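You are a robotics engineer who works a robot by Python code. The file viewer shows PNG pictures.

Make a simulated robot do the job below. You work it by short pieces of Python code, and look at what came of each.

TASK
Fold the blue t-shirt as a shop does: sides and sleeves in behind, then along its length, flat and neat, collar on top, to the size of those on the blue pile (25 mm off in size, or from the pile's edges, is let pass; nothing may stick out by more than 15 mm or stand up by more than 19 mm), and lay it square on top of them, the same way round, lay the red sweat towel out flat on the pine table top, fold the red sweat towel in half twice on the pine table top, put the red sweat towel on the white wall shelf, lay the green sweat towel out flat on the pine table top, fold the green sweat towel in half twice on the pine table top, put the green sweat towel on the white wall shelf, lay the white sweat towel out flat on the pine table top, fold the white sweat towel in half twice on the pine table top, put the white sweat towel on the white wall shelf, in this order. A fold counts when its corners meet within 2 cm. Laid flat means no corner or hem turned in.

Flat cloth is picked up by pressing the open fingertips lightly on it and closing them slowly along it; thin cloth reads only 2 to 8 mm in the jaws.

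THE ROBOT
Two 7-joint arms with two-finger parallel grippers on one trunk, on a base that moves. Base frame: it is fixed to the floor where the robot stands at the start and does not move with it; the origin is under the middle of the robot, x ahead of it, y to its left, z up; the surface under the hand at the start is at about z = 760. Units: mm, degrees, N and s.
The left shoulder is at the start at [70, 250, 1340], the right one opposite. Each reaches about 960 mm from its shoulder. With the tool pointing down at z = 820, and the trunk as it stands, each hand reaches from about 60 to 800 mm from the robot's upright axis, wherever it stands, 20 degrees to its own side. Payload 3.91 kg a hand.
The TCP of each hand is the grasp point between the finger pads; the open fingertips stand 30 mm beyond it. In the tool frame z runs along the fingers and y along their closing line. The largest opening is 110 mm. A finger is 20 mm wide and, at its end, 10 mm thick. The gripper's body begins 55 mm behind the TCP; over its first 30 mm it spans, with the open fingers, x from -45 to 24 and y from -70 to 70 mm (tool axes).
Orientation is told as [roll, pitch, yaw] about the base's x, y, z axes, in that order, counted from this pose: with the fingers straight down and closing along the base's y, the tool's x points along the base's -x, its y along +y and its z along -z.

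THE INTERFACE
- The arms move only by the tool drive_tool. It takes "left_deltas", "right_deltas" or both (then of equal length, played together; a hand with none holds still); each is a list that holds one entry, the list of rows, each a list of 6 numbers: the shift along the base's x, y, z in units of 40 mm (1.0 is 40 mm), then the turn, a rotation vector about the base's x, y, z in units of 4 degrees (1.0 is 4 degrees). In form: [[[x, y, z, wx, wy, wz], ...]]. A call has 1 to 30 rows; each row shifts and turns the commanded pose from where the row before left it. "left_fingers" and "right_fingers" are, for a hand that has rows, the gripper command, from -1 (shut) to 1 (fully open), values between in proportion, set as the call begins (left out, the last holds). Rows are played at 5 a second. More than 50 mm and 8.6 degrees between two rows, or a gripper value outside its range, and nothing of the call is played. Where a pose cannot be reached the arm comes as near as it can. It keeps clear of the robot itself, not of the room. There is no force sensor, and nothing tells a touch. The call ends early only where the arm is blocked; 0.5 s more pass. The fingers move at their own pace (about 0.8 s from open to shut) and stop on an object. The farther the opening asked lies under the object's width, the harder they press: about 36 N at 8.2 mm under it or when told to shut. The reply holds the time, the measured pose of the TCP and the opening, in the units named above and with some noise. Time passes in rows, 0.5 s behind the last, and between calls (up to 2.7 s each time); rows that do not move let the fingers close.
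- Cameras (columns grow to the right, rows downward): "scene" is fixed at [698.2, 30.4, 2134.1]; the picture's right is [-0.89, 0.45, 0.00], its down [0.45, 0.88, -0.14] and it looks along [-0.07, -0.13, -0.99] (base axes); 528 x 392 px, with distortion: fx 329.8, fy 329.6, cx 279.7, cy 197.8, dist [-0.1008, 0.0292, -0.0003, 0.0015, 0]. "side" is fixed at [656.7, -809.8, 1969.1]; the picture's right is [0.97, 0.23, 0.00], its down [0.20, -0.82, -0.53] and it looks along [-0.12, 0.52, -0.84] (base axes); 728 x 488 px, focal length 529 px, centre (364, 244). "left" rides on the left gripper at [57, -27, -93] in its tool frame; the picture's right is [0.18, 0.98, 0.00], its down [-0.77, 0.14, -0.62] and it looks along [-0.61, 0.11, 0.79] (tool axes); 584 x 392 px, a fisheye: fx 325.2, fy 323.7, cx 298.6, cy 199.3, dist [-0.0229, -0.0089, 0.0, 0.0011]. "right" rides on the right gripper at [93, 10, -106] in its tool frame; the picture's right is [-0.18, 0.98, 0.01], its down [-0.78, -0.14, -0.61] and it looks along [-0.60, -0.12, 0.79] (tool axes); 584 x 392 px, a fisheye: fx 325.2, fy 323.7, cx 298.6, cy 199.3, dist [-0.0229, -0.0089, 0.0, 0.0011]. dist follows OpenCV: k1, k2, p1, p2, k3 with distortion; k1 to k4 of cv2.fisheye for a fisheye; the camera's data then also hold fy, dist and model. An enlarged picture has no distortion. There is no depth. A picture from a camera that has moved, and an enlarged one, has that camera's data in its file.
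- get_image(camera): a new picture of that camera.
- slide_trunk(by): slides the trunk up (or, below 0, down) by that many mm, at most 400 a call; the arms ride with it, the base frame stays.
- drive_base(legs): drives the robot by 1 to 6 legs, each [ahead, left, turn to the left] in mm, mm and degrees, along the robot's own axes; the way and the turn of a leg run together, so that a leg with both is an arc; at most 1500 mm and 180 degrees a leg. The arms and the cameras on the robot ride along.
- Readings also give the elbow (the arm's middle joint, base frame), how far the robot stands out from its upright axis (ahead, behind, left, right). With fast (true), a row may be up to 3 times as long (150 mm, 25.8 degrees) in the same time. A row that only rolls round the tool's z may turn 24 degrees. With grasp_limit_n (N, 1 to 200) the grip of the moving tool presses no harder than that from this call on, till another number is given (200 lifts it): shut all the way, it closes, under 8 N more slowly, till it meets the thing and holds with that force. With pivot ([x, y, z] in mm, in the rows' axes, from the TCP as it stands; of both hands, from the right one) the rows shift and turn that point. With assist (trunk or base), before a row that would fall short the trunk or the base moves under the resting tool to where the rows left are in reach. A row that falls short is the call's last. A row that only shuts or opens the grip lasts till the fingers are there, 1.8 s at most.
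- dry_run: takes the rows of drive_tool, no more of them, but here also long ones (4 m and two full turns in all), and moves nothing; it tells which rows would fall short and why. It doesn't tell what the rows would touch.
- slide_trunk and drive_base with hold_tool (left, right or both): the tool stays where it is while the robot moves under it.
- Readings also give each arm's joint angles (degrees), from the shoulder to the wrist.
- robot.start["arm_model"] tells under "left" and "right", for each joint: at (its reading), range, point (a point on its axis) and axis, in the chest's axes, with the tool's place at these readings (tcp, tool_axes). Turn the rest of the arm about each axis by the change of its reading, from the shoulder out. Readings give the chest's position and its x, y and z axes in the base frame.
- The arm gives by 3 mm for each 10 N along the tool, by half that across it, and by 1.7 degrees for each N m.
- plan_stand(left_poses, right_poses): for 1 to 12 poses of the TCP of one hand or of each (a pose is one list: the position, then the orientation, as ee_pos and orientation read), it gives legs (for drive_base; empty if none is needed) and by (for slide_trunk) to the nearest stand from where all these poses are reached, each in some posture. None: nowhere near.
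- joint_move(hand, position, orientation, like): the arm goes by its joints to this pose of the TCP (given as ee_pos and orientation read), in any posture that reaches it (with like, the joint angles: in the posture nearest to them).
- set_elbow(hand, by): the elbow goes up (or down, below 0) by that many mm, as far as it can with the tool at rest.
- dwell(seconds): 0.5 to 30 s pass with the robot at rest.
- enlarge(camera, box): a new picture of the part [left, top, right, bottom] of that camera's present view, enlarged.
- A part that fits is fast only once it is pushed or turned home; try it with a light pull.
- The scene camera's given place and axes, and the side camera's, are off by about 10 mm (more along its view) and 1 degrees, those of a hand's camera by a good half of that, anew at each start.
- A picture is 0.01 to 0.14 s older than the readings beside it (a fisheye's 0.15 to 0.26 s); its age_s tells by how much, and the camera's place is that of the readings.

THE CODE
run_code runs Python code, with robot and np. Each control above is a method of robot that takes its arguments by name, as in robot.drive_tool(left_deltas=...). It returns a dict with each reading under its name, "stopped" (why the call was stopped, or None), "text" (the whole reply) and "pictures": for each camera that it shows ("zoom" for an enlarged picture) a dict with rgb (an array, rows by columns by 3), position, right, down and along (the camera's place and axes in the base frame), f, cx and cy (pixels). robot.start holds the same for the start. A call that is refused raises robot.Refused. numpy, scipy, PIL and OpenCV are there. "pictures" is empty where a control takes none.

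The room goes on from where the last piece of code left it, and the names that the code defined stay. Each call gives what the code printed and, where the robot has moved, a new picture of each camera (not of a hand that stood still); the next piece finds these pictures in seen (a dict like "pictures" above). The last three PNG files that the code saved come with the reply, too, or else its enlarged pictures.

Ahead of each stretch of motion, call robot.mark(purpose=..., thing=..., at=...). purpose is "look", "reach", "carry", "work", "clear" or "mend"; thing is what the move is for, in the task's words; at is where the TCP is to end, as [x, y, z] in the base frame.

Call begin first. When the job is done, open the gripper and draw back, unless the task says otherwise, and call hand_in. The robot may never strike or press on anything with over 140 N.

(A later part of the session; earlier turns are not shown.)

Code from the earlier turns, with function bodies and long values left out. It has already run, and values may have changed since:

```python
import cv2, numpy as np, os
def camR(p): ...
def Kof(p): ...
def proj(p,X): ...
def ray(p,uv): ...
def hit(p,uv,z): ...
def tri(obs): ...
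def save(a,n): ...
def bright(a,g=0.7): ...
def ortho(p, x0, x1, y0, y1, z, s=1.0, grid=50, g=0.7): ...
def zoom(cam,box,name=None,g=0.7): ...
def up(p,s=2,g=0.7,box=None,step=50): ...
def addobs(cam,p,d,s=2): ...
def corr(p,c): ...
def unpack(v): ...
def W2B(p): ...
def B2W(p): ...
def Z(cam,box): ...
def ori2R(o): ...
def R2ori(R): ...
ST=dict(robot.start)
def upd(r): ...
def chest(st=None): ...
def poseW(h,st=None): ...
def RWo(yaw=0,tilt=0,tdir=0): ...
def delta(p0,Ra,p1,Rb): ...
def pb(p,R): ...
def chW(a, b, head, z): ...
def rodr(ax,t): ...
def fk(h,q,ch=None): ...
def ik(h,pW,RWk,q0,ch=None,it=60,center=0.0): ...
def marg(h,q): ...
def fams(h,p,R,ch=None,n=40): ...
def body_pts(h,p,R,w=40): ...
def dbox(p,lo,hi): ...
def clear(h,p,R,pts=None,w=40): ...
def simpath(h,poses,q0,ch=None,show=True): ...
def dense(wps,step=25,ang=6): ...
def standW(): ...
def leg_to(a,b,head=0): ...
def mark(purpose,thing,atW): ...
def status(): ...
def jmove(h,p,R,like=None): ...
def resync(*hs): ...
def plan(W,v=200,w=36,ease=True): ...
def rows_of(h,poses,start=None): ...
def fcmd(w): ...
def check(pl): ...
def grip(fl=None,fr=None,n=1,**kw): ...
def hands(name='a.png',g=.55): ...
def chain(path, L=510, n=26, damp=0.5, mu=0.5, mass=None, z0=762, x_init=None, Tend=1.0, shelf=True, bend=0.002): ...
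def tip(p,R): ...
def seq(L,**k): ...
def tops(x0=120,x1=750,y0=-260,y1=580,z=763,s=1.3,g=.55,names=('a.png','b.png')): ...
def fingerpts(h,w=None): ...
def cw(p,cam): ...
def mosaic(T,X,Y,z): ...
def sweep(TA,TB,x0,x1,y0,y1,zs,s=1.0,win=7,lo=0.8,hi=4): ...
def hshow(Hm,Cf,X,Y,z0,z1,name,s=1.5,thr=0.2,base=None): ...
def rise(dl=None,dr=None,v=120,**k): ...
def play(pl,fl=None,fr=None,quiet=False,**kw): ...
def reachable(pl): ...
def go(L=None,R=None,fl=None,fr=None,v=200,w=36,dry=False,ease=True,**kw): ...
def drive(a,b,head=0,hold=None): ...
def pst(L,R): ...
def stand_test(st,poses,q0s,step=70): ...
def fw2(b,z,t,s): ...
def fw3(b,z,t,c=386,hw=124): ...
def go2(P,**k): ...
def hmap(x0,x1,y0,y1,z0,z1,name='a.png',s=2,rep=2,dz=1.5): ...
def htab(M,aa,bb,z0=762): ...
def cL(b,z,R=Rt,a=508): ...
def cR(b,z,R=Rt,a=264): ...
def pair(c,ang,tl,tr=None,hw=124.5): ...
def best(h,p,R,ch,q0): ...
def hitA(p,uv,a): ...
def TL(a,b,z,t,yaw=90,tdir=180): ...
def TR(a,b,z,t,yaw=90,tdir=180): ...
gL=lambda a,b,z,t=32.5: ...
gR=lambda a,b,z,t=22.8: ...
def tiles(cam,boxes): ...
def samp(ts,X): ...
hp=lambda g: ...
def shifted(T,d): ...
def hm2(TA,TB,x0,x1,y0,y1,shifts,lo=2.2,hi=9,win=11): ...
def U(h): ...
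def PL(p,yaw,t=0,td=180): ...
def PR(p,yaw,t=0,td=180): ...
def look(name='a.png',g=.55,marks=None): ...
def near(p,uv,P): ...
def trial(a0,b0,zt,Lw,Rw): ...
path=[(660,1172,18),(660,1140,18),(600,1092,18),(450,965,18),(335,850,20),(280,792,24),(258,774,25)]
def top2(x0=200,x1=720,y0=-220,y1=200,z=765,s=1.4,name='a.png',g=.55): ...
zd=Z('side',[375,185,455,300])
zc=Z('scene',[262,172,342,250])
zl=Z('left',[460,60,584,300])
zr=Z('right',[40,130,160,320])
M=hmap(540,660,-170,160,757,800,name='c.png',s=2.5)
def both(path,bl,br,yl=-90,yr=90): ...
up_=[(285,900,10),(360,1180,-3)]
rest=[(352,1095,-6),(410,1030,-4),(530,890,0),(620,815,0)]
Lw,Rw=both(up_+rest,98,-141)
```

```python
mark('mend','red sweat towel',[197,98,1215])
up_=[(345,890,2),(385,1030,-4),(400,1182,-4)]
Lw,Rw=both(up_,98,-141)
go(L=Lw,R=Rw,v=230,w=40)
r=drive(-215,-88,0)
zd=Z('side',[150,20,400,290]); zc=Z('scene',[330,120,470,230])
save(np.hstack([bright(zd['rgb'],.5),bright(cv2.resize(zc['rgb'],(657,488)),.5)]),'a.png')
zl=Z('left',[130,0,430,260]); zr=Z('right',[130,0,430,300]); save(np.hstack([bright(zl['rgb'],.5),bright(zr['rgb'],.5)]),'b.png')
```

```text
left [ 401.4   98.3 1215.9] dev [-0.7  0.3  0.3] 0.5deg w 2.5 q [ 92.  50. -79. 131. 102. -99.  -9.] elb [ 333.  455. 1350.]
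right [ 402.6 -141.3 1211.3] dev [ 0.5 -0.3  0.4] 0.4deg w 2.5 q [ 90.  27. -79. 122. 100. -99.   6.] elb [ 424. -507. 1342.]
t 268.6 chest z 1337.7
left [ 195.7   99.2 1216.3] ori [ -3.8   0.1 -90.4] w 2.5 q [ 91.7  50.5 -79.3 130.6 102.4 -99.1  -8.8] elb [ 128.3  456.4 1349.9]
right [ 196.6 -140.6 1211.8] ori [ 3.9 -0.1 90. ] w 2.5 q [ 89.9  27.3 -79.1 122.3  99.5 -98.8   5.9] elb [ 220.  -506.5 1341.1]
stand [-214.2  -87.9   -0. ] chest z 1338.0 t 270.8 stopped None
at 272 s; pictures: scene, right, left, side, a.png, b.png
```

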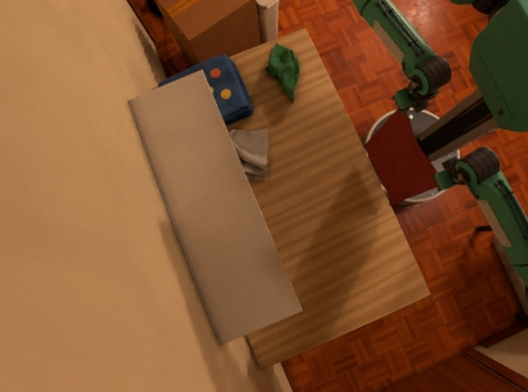

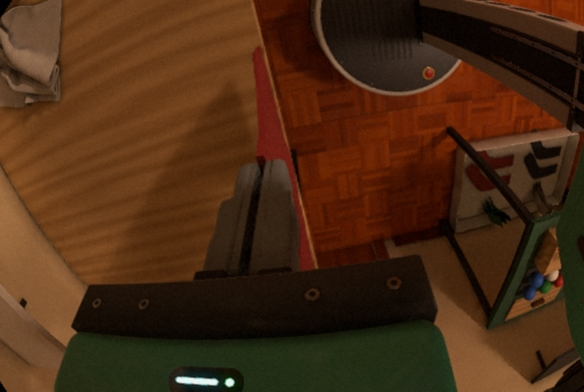

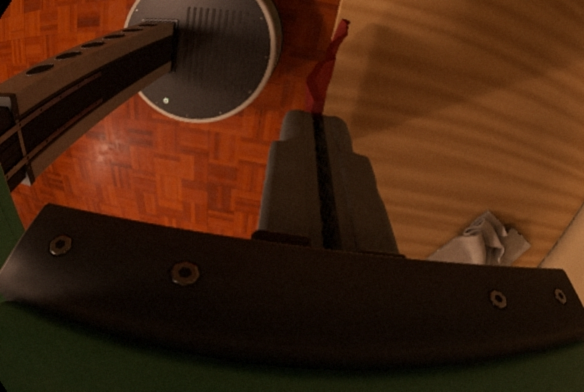

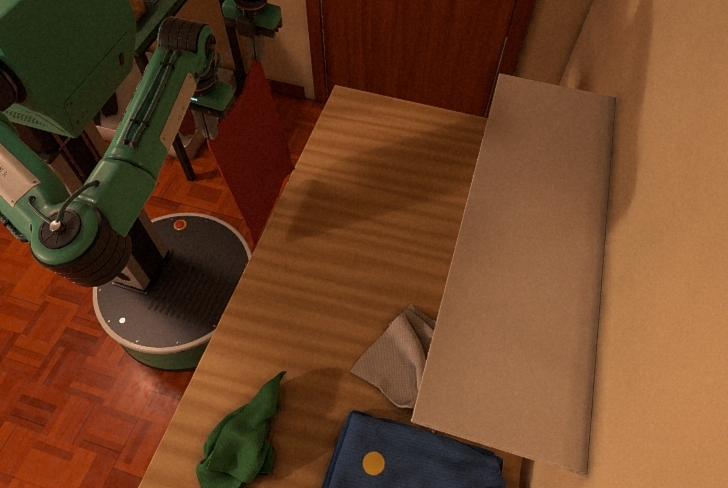

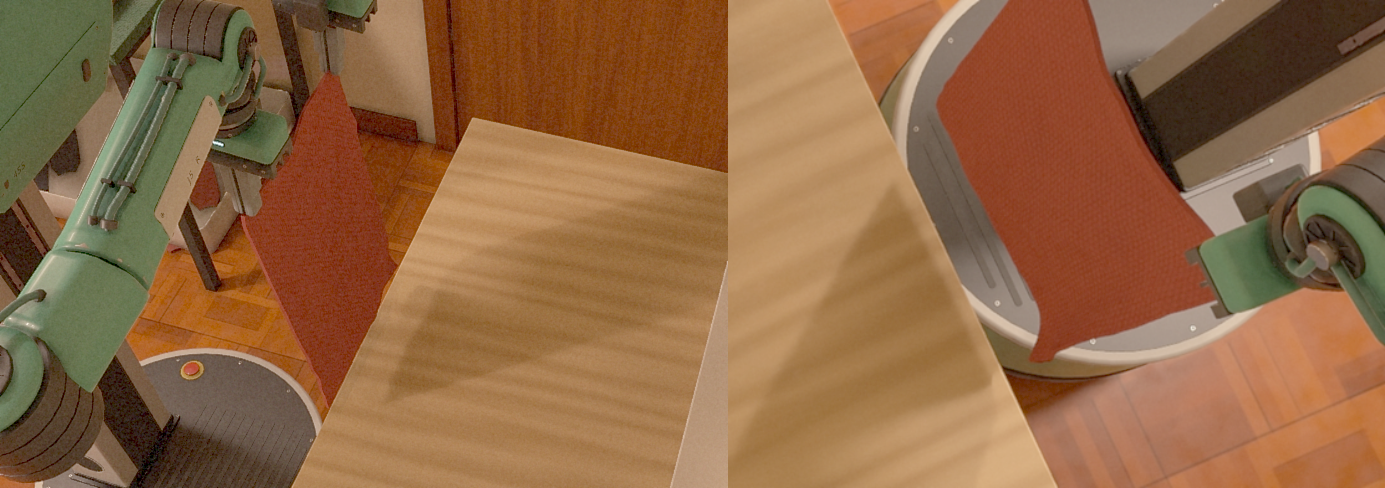

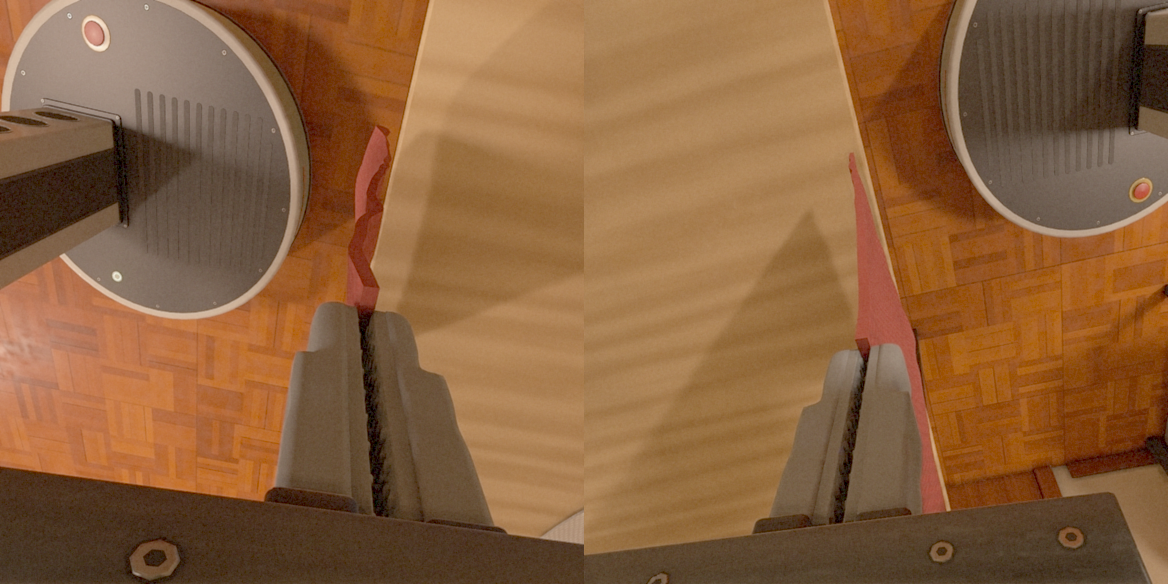

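```python
zl=Z('left',[130,0,430,260]); zr=Z('right',[130,0,430,300]); save(np.hstack([bright(zl['rgb'],.5),bright(zr['rgb'],.5)]),'b.png')
dr=[(172,1165,-8),(172,1105,-8),(235,1040,-5),(335,915,0),(425,825,0)]
Lw,Rw=both(dr,98,-141)
pl=go(L=Lw,R=Rw,v=190,w=36,dry=True)
```

```text
left err 0 margin 12 clear shelf/wall/table [245.5 497.  118.7] q end [ 63.7  29.5 -91.3  73.6  71.2 -70.4 -42.1] elbow [ 178.6  342.1 1178.8]
right err 0 margin 20 clear shelf/wall/table [246.3 497.  114. ] q end [ 64.1  14.  -92.9  65.2  70.4 -71.6 -35.2] elbow [ 208.3 -415.2 1167.2]
rows 14 dry: every row is in reach
at 276 s; pictures: scene, side, b.png
```

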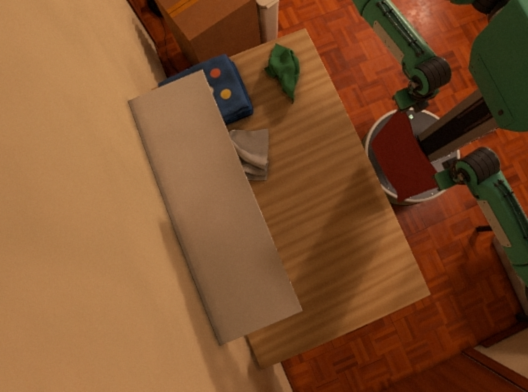

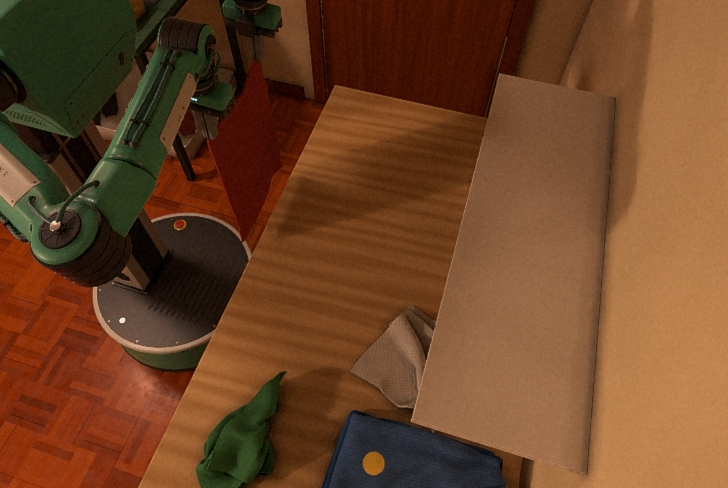

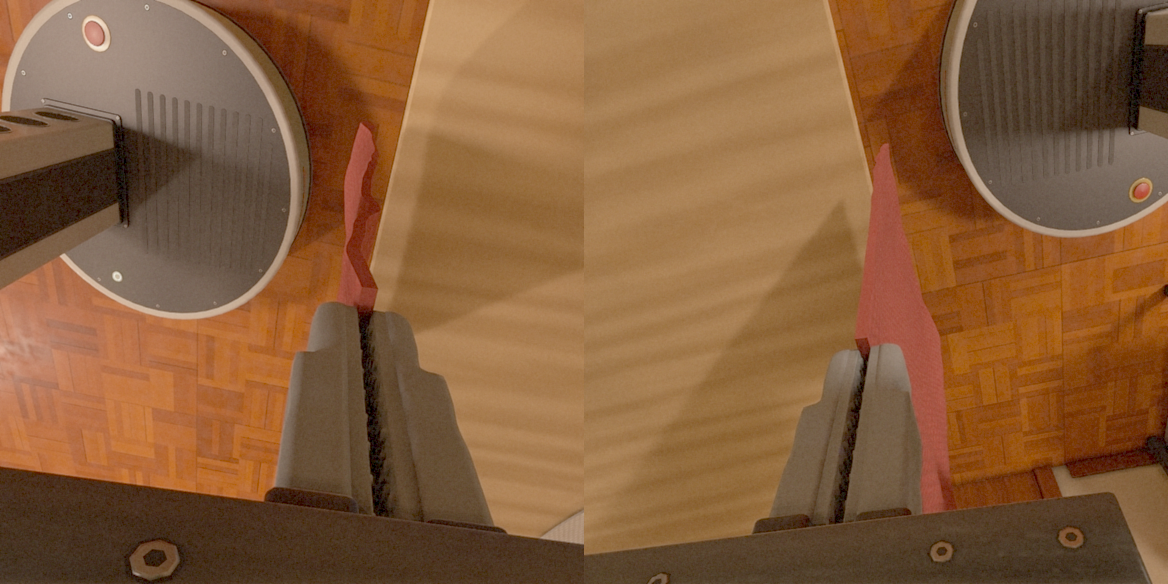

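```python
mark('work','red sweat towel',[630,98,808])
play(pl)
r=drive(-30,-88,0)
Lw,Rw=both([(622,792,0),(628,775,-2)],98,-141)
go(L=Lw,R=Rw,v=90,w=30)
a_,b_=top2()
```

```text
left [426.2  97.6 858.7] dev [ 1.2 -0.4  0. ] 0.4deg w 2.5 q [ 65.  30. -94.  75.  73. -69. -42.] elb [ 181.  344. 1188.]
right [ 426.1 -141.5  853.6] dev [ 1.1 -0.5 -0.4] 0.2deg w 2.5 q [ 66.  14. -95.  66.  72. -71. -34.] elb [ 213. -420. 1175.]
t 279.7 chest z 1338.1
left [609.7  96.9 858.2] ori [  0.    0.  -90.1] w 2.5 q [ 65.1  30.3 -93.6  75.1  72.2 -69.2 -41. ] elb [ 364.3  342.8 1188.2]
right [ 609.7 -141.5  853.5] ori [ 0.2  0.  90.1] w 2.5 q [ 65.6  14.1 -95.3  66.3  71.9 -70.7 -34. ] elb [ 396.3 -419.7 1174. ]
stand [-31.9 -87.7  -0.3] chest z 1337.9 t 282.2 stopped None
left [628.3  98.  809. ] dev [-0.7  0.   0.3] 0.3deg w 2.5 q [ 62.  25. -93.  62.  74. -67. -48.] elb [ 370.  307. 1161.]
right [ 629.  -140.6  803.7] dev [-0.   0.4 -0.3] 0.2deg w 2.5 q [ 62.   8. -94.  52.  73. -68. -43.] elb [ 390. -379. 1148.]
t 283.7 chest z 1337.9
at 284 s; pictures: scene, right, left, side, a.png
```

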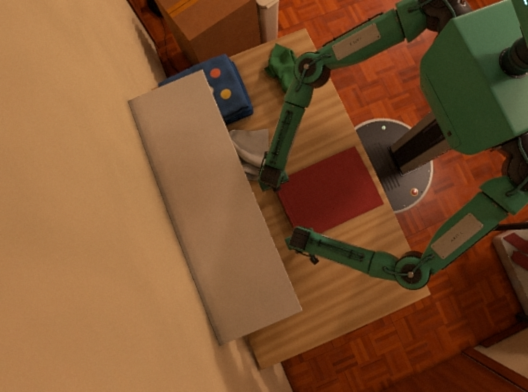

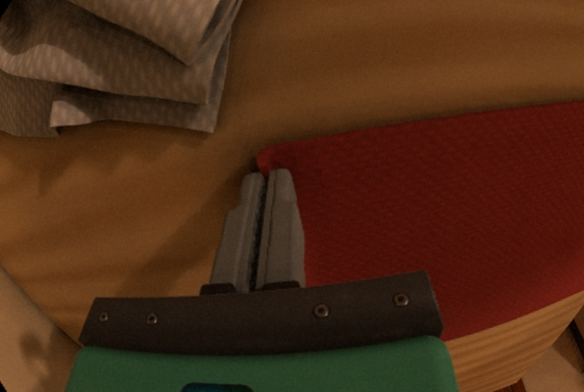

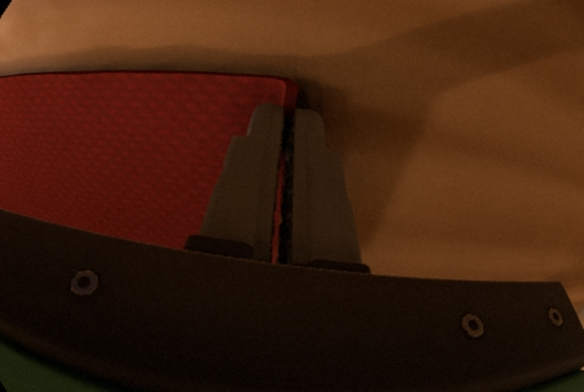

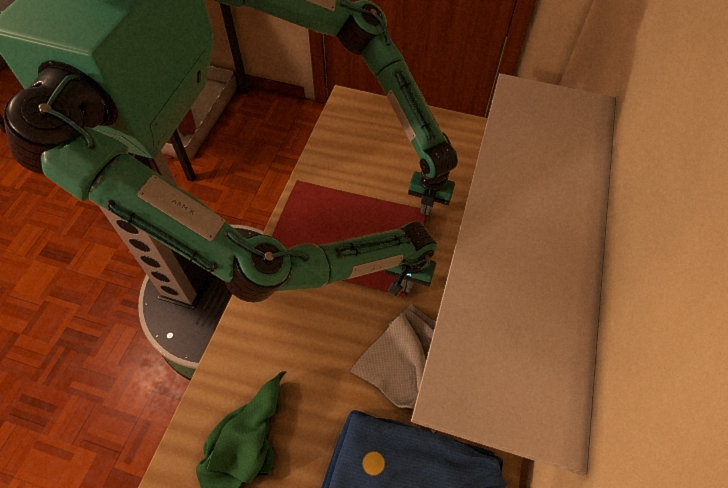

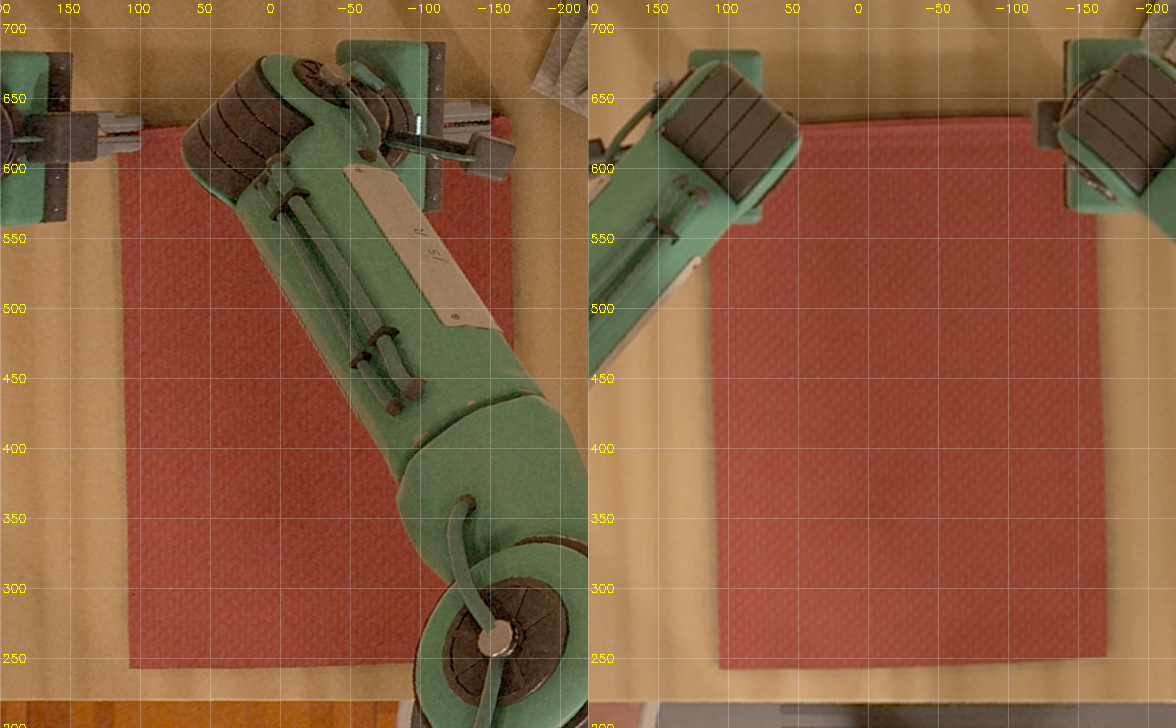

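```python
mark('clear','red sweat towel',[636,98,845])
grip(36,36,n=1)
Lw,Rw=both([(634,785,-2),(636,812,-2)],98,-143)
go(L=Lw,R=Rw,v=80,w=30)
zl,zr=look('b.png',.5)
save(np.hstack([ortho(zl,580,700,50,150,766.5,4,g=.55,grid=10),ortho(zr,580,700,-200,-100,762,4,g=.55,grid=10)]),'a.png')
a_,b_=top2(name='c.png')
```

```text
left [628.2  97.8 808.6] dev [-0.8 -0.2 -0.1] 0.2deg w 35.5 q [ 62.  25. -93.  62.  74. -67. -48.] elb [ 370.  307. 1161.]
right [ 628.7 -141.1  804. ] dev [-0.4 -0.1  0. ] 0.1deg w 36.5 q [ 62.   8. -94.  52.  73. -68. -43.] elb [ 390. -380. 1149.]
t 284.8 chest z 1337.9
left [636.9  97.6 845.2] dev [-0.2 -0.4 -0.5] 0.2deg w 35.5 q [ 64.  26. -92.  65.  74. -70. -48.] elb [ 373.  316. 1177.]
right [ 636.9 -142.8  841.2] dev [-0.1  0.2  0.2] 0.1deg w 36.5 q [ 64.  10. -93.  56.  74. -71. -42.] elb [ 397. -393. 1165.]
t 286.2 chest z 1337.9
at 286 s; pictures: scene, right, left, side, b.png, a.png, c.png
```

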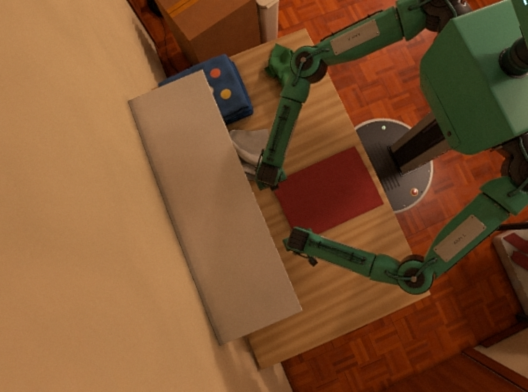

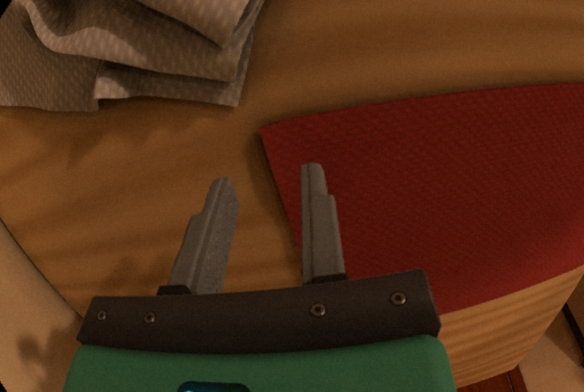

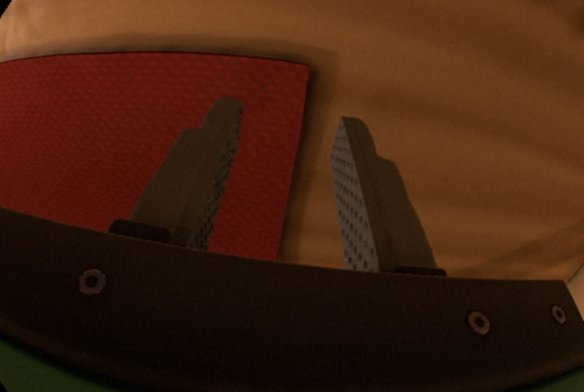

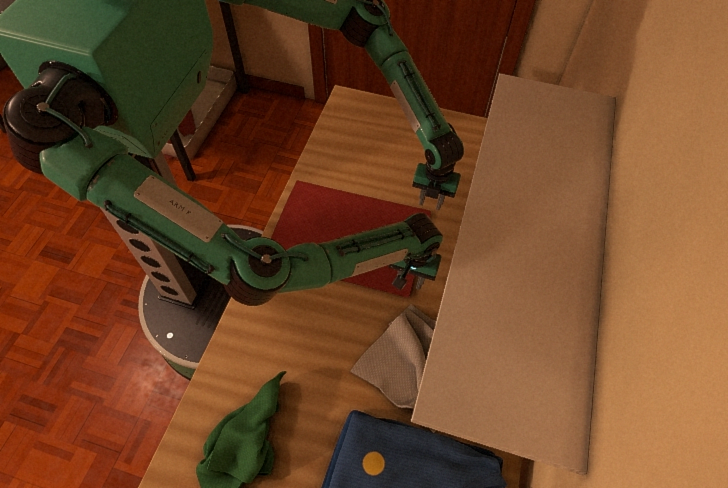

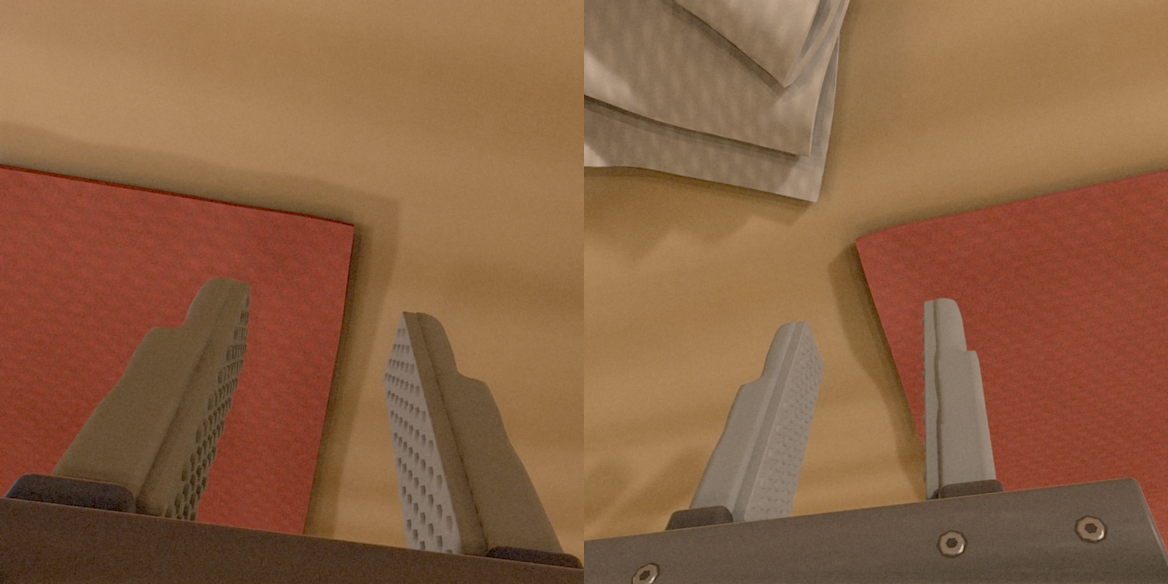

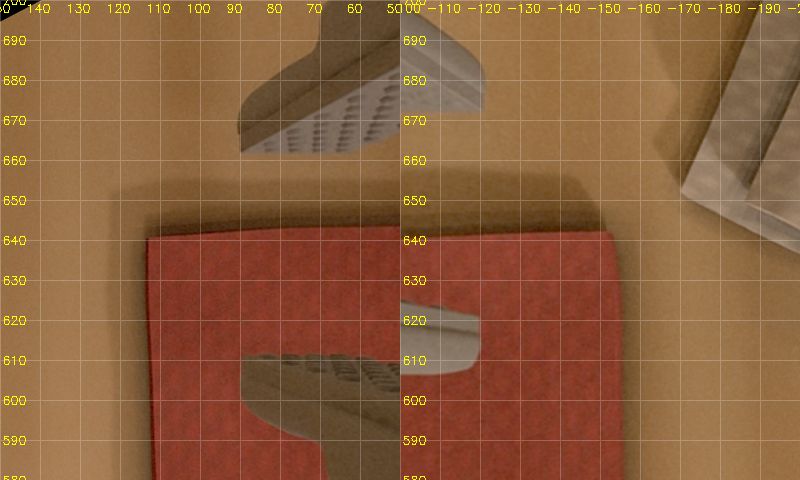

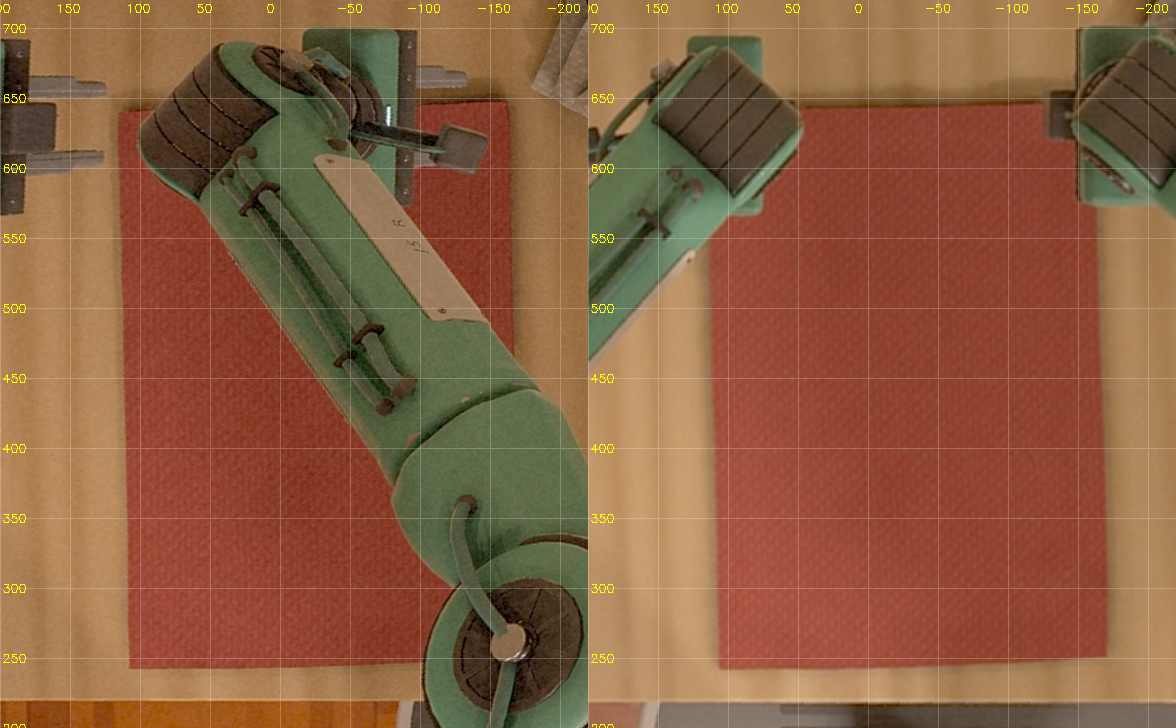

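```python
upd(robot.dwell(seconds=1.5))
mark('reach','red sweat towel',[636,98,794])
go(L=[PL([636,98,775],-89,3,0),PL([636,98,760.5],-89,3,0)],R=[PR([636,-140,775],91,3,0),PR([636,-140,760.5],91,3,0)],v=70,w=30)
grip(0,0,n=4,grasp_limit_n=30)
zl,zr=look('b.png',.5)
a_,b_=top2(name='c.png')
```

```text
left [636.9  97.7 795.9] dev [-0.6 -0.3  1.7] 0.1deg w 35.6 q [ 61.  22. -92.  56.  76. -66. -51.] elb [ 373.  289. 1154.]
right [ 636.9 -139.9  790.8] dev [-0.7  0.1  1.3] 0.2deg w 36.5 q [ 61.   5. -94.  45.  75. -67. -48.] elb [ 389. -358. 1144.]
t 289.2 chest z 1338.3
left [637.2  97.3 797.8] dev [-0.4 -0.7  3.6] 0.3deg w 3.3 q [ 61.  22. -92.  56.  76. -67. -52.] elb [ 374.  287. 1154.]
right [ 637.4 -139.6  794.3] dev [-0.2  0.4  4.8] 0.2deg w 4.1 q [ 61.   5. -94.  44.  76. -68. -48.] elb [ 389. -357. 1145.]
t 291.3 chest z 1338.1
at 291 s; pictures: scene, right, left, side, b.png, c.png
```

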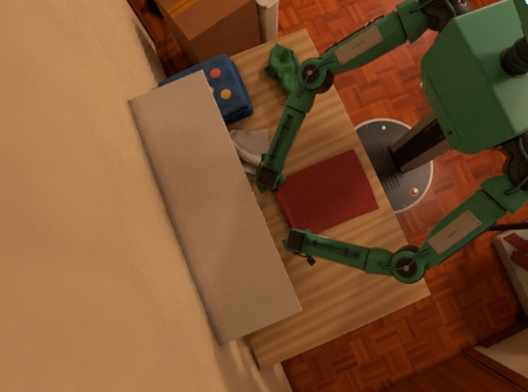

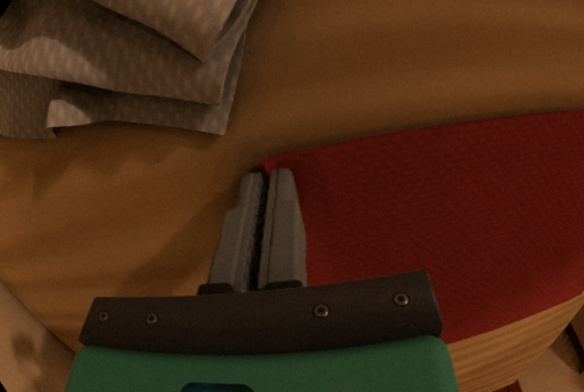

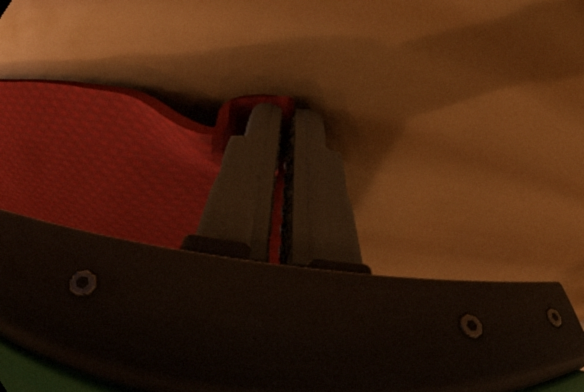

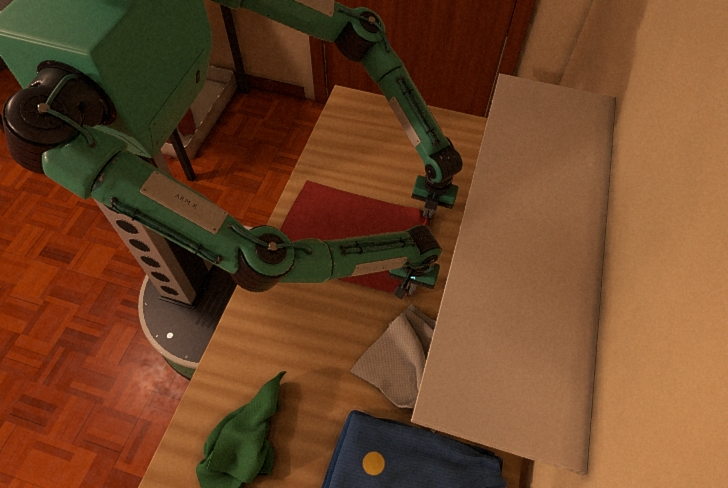

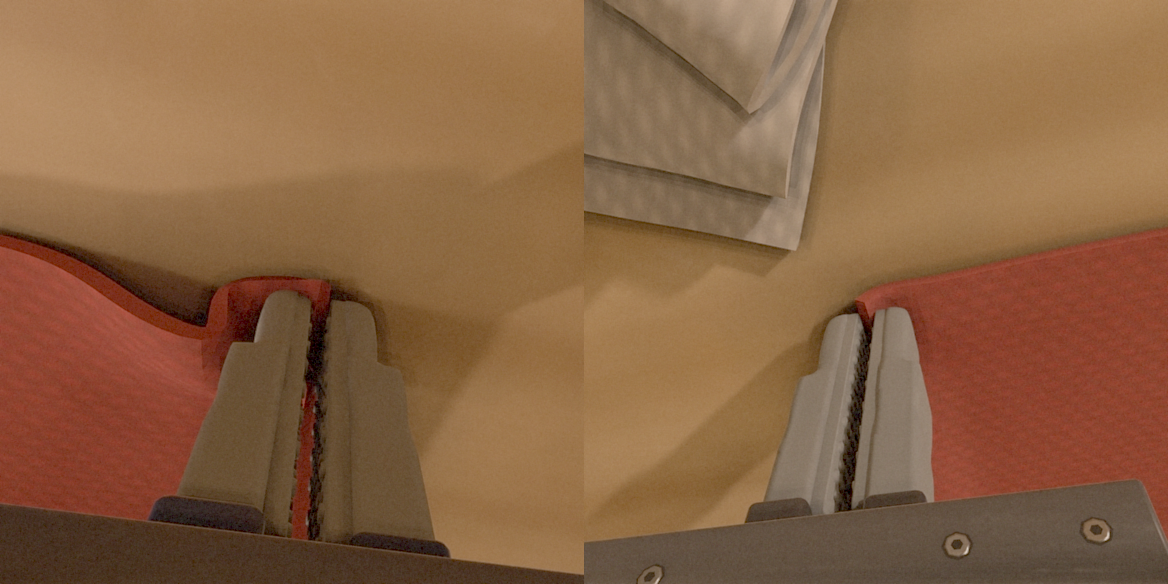

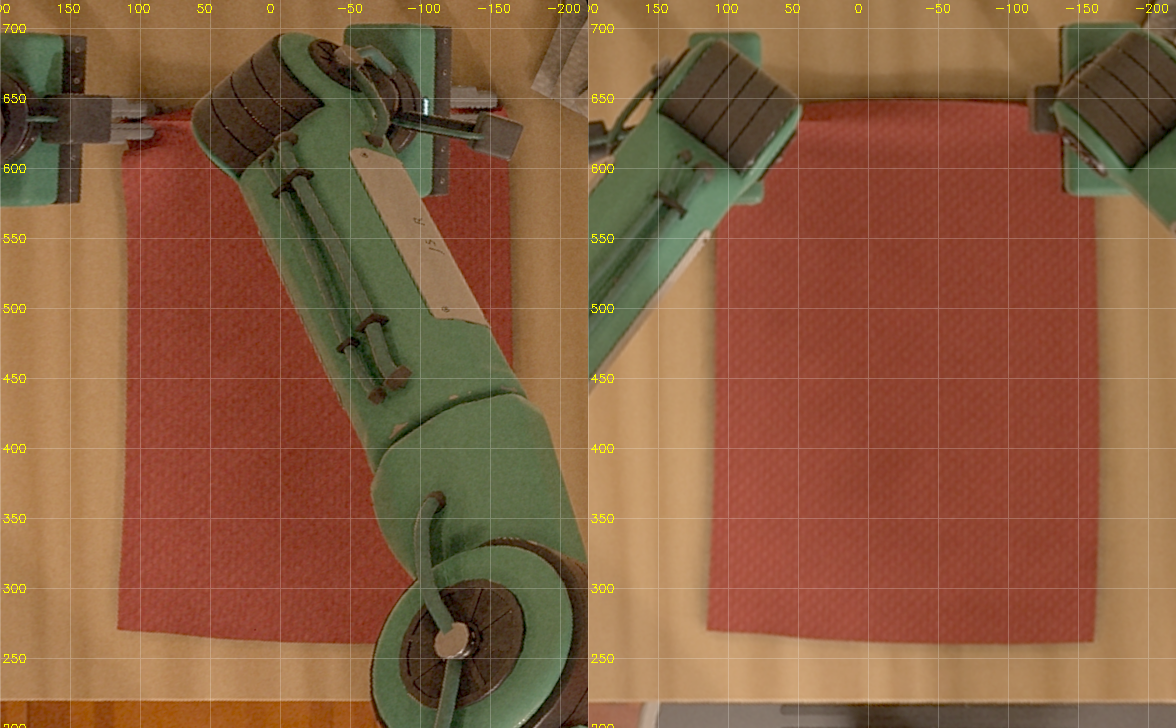

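```python
mark('work','red sweat towel',[272,99,810])
fp=[(622,790,-2),(545,868,3),(458,950,8),(375,878,14),(312,812,20)]
go(L=[PL([a,98.5,z],-90,t) for a,z,t in fp],R=[PR([a-5*(636-a)/324,-139.5,z],90,t) for a,z,t in fp],v=170,w=30)
zl,zr=look('b.png',.5)
save(np.hstack([ortho(zl,230,350,50,150,766.5,4,g=.55,grid=10),ortho(zr,230,350,-200,-100,762,4,g=.55,grid=10)]),'a.png')
a_,b_=top2(name='c.png')
```

```text
left [301.3  98.2 843.9] dev [-0.5 -0.3  0. ] 0.3deg w 3.0 q [  47.   49. -108.  128.   14.  -76.    9.] elb [ 243.  447. 1144.]
right [ 296.5 -139.3  840. ] dev [-0.2  0.2  0.8] 0.2deg w 2.5 q [  54.   24. -114.  120.   22.  -86.   22.] elb [ 335. -484. 1108.]
t 294.8 chest z 1337.1
at 295 s; pictures: scene, right, left, side, b.png, a.png, c.png
```

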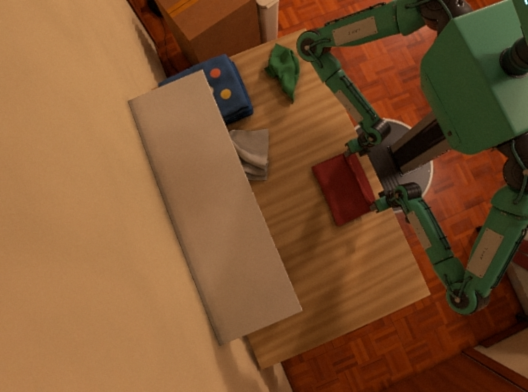

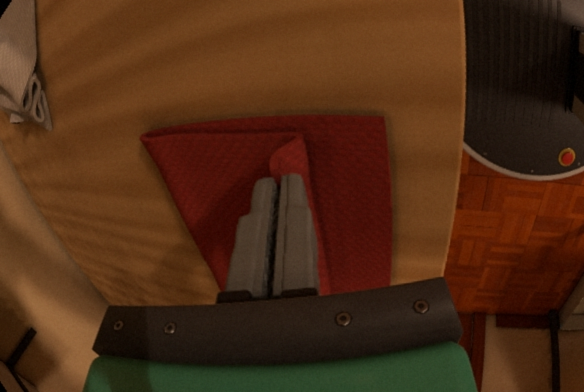

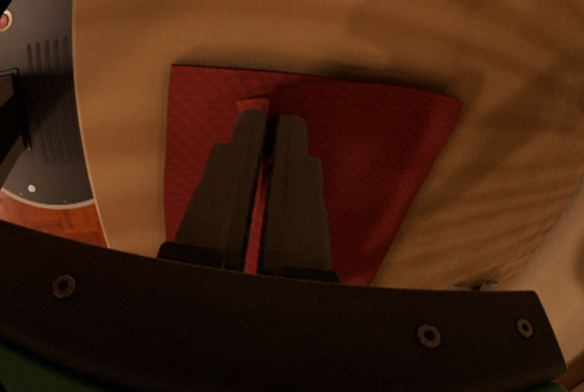

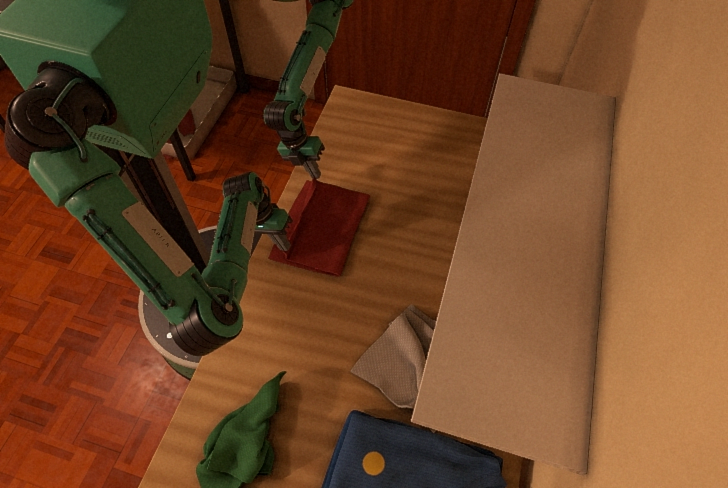

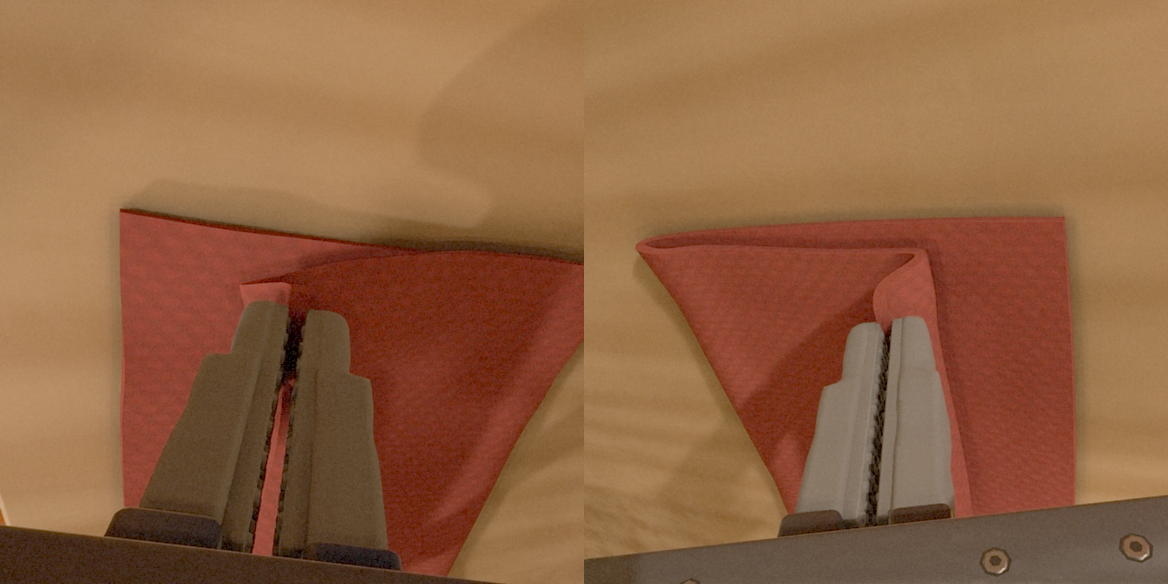

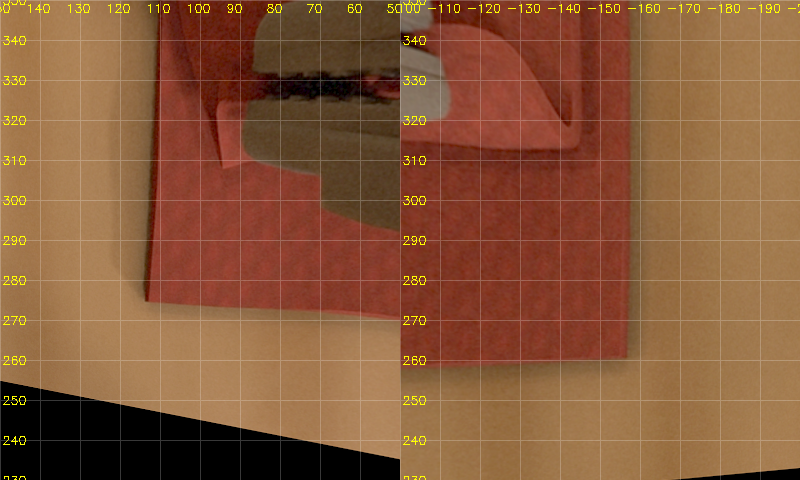

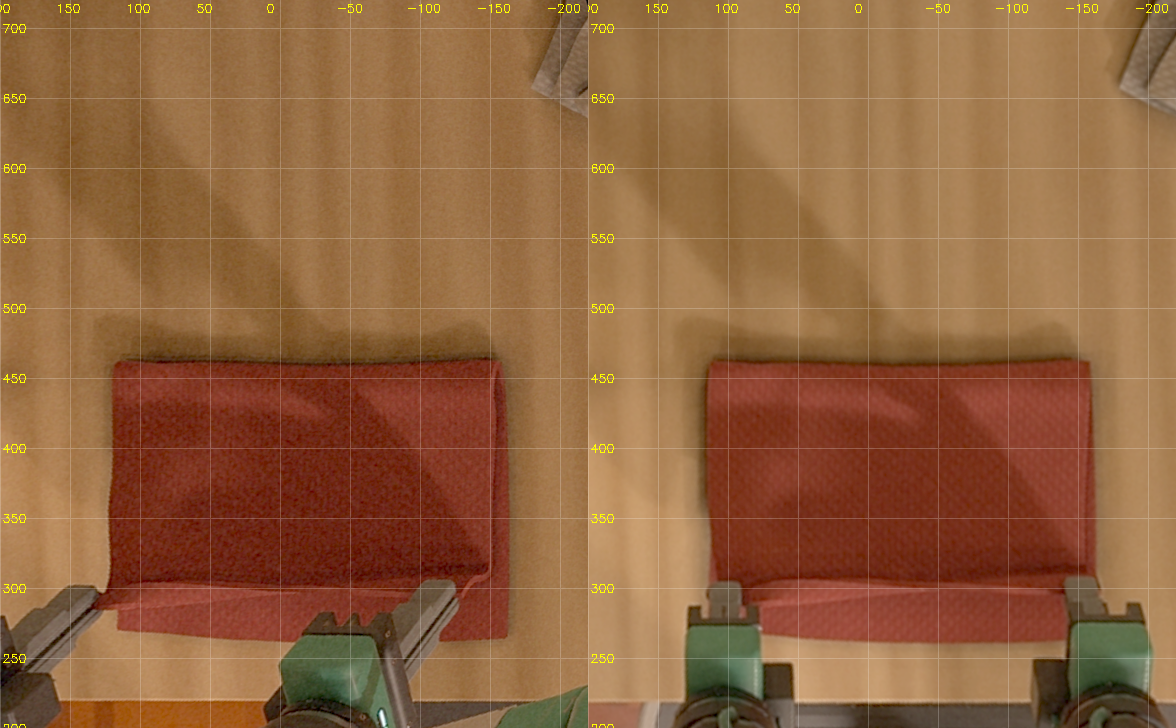

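```python
go(L=[PL([292,99,786],-92,22),PL([288,99,778],-92,22)],R=[PR([280,-141,786],89,22),PR([275,-141,778],89,22)],v=70,w=30)
zl0,zr0=look('a.png',.5)
mark('clear','red sweat towel',[275,99,850])
grip(26,26,n=1)
go(L=[PL([280,99,788],-92,20),PL([280,99,820],-92,12)],R=[PR([267,-141,788],89,20),PR([268,-141,820],89,12)],v=80,w=30)
zl,zr=look('b.png',.5)
a_,b_=top2(200,520,-220,200,z=768,s=1.6,name='c.png')
```

```text
left [276.1  98.6 810.2] dev [-0.7 -0.4  0.7] 0.4deg w 3.0 q [  42.   48. -111.  125.    4.  -75.   11.] elb [ 230.  441. 1123.]
right [ 262.9 -140.4  805.7] dev [-0.8  0.6  0.9] 0.2deg w 2.5 q [  49.   22. -118.  118.   14.  -86.   26.] elb [ 317. -475. 1082.]
t 296.1 chest z 1337.5
left [276.5  99.4 809.6] dev [-0.2  0.4  0.1] 0.2deg w 26.0 q [  42.   48. -111.  125.    5.  -74.   11.] elb [ 228.  442. 1124.]
right [ 263.1 -140.9  805.4] dev [-0.7  0.1  0.6] 0.2deg w 25.5 q [  49.   22. -118.  118.   14.  -86.   26.] elb [ 317. -475. 1082.]
t 296.8 chest z 1337.4
left [273.4  99.2 853.4] dev [-0.4  0.2  0.4] 0.2deg w 26.0 q [  49.   50. -108.  131.   22.  -76.    5.] elb [ 245.  451. 1154.]
right [ 260.9 -140.9  847.7] dev [-0.9  0.1 -0.6] 0.3deg w 25.5 q [  52.   24. -112.  123.   28.  -86.   22.] elb [ 328. -488. 1104.]
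t 298.7 chest z 1338.3
at 299 s; pictures: scene, right, left, side, a.png, b.png, c.png
```

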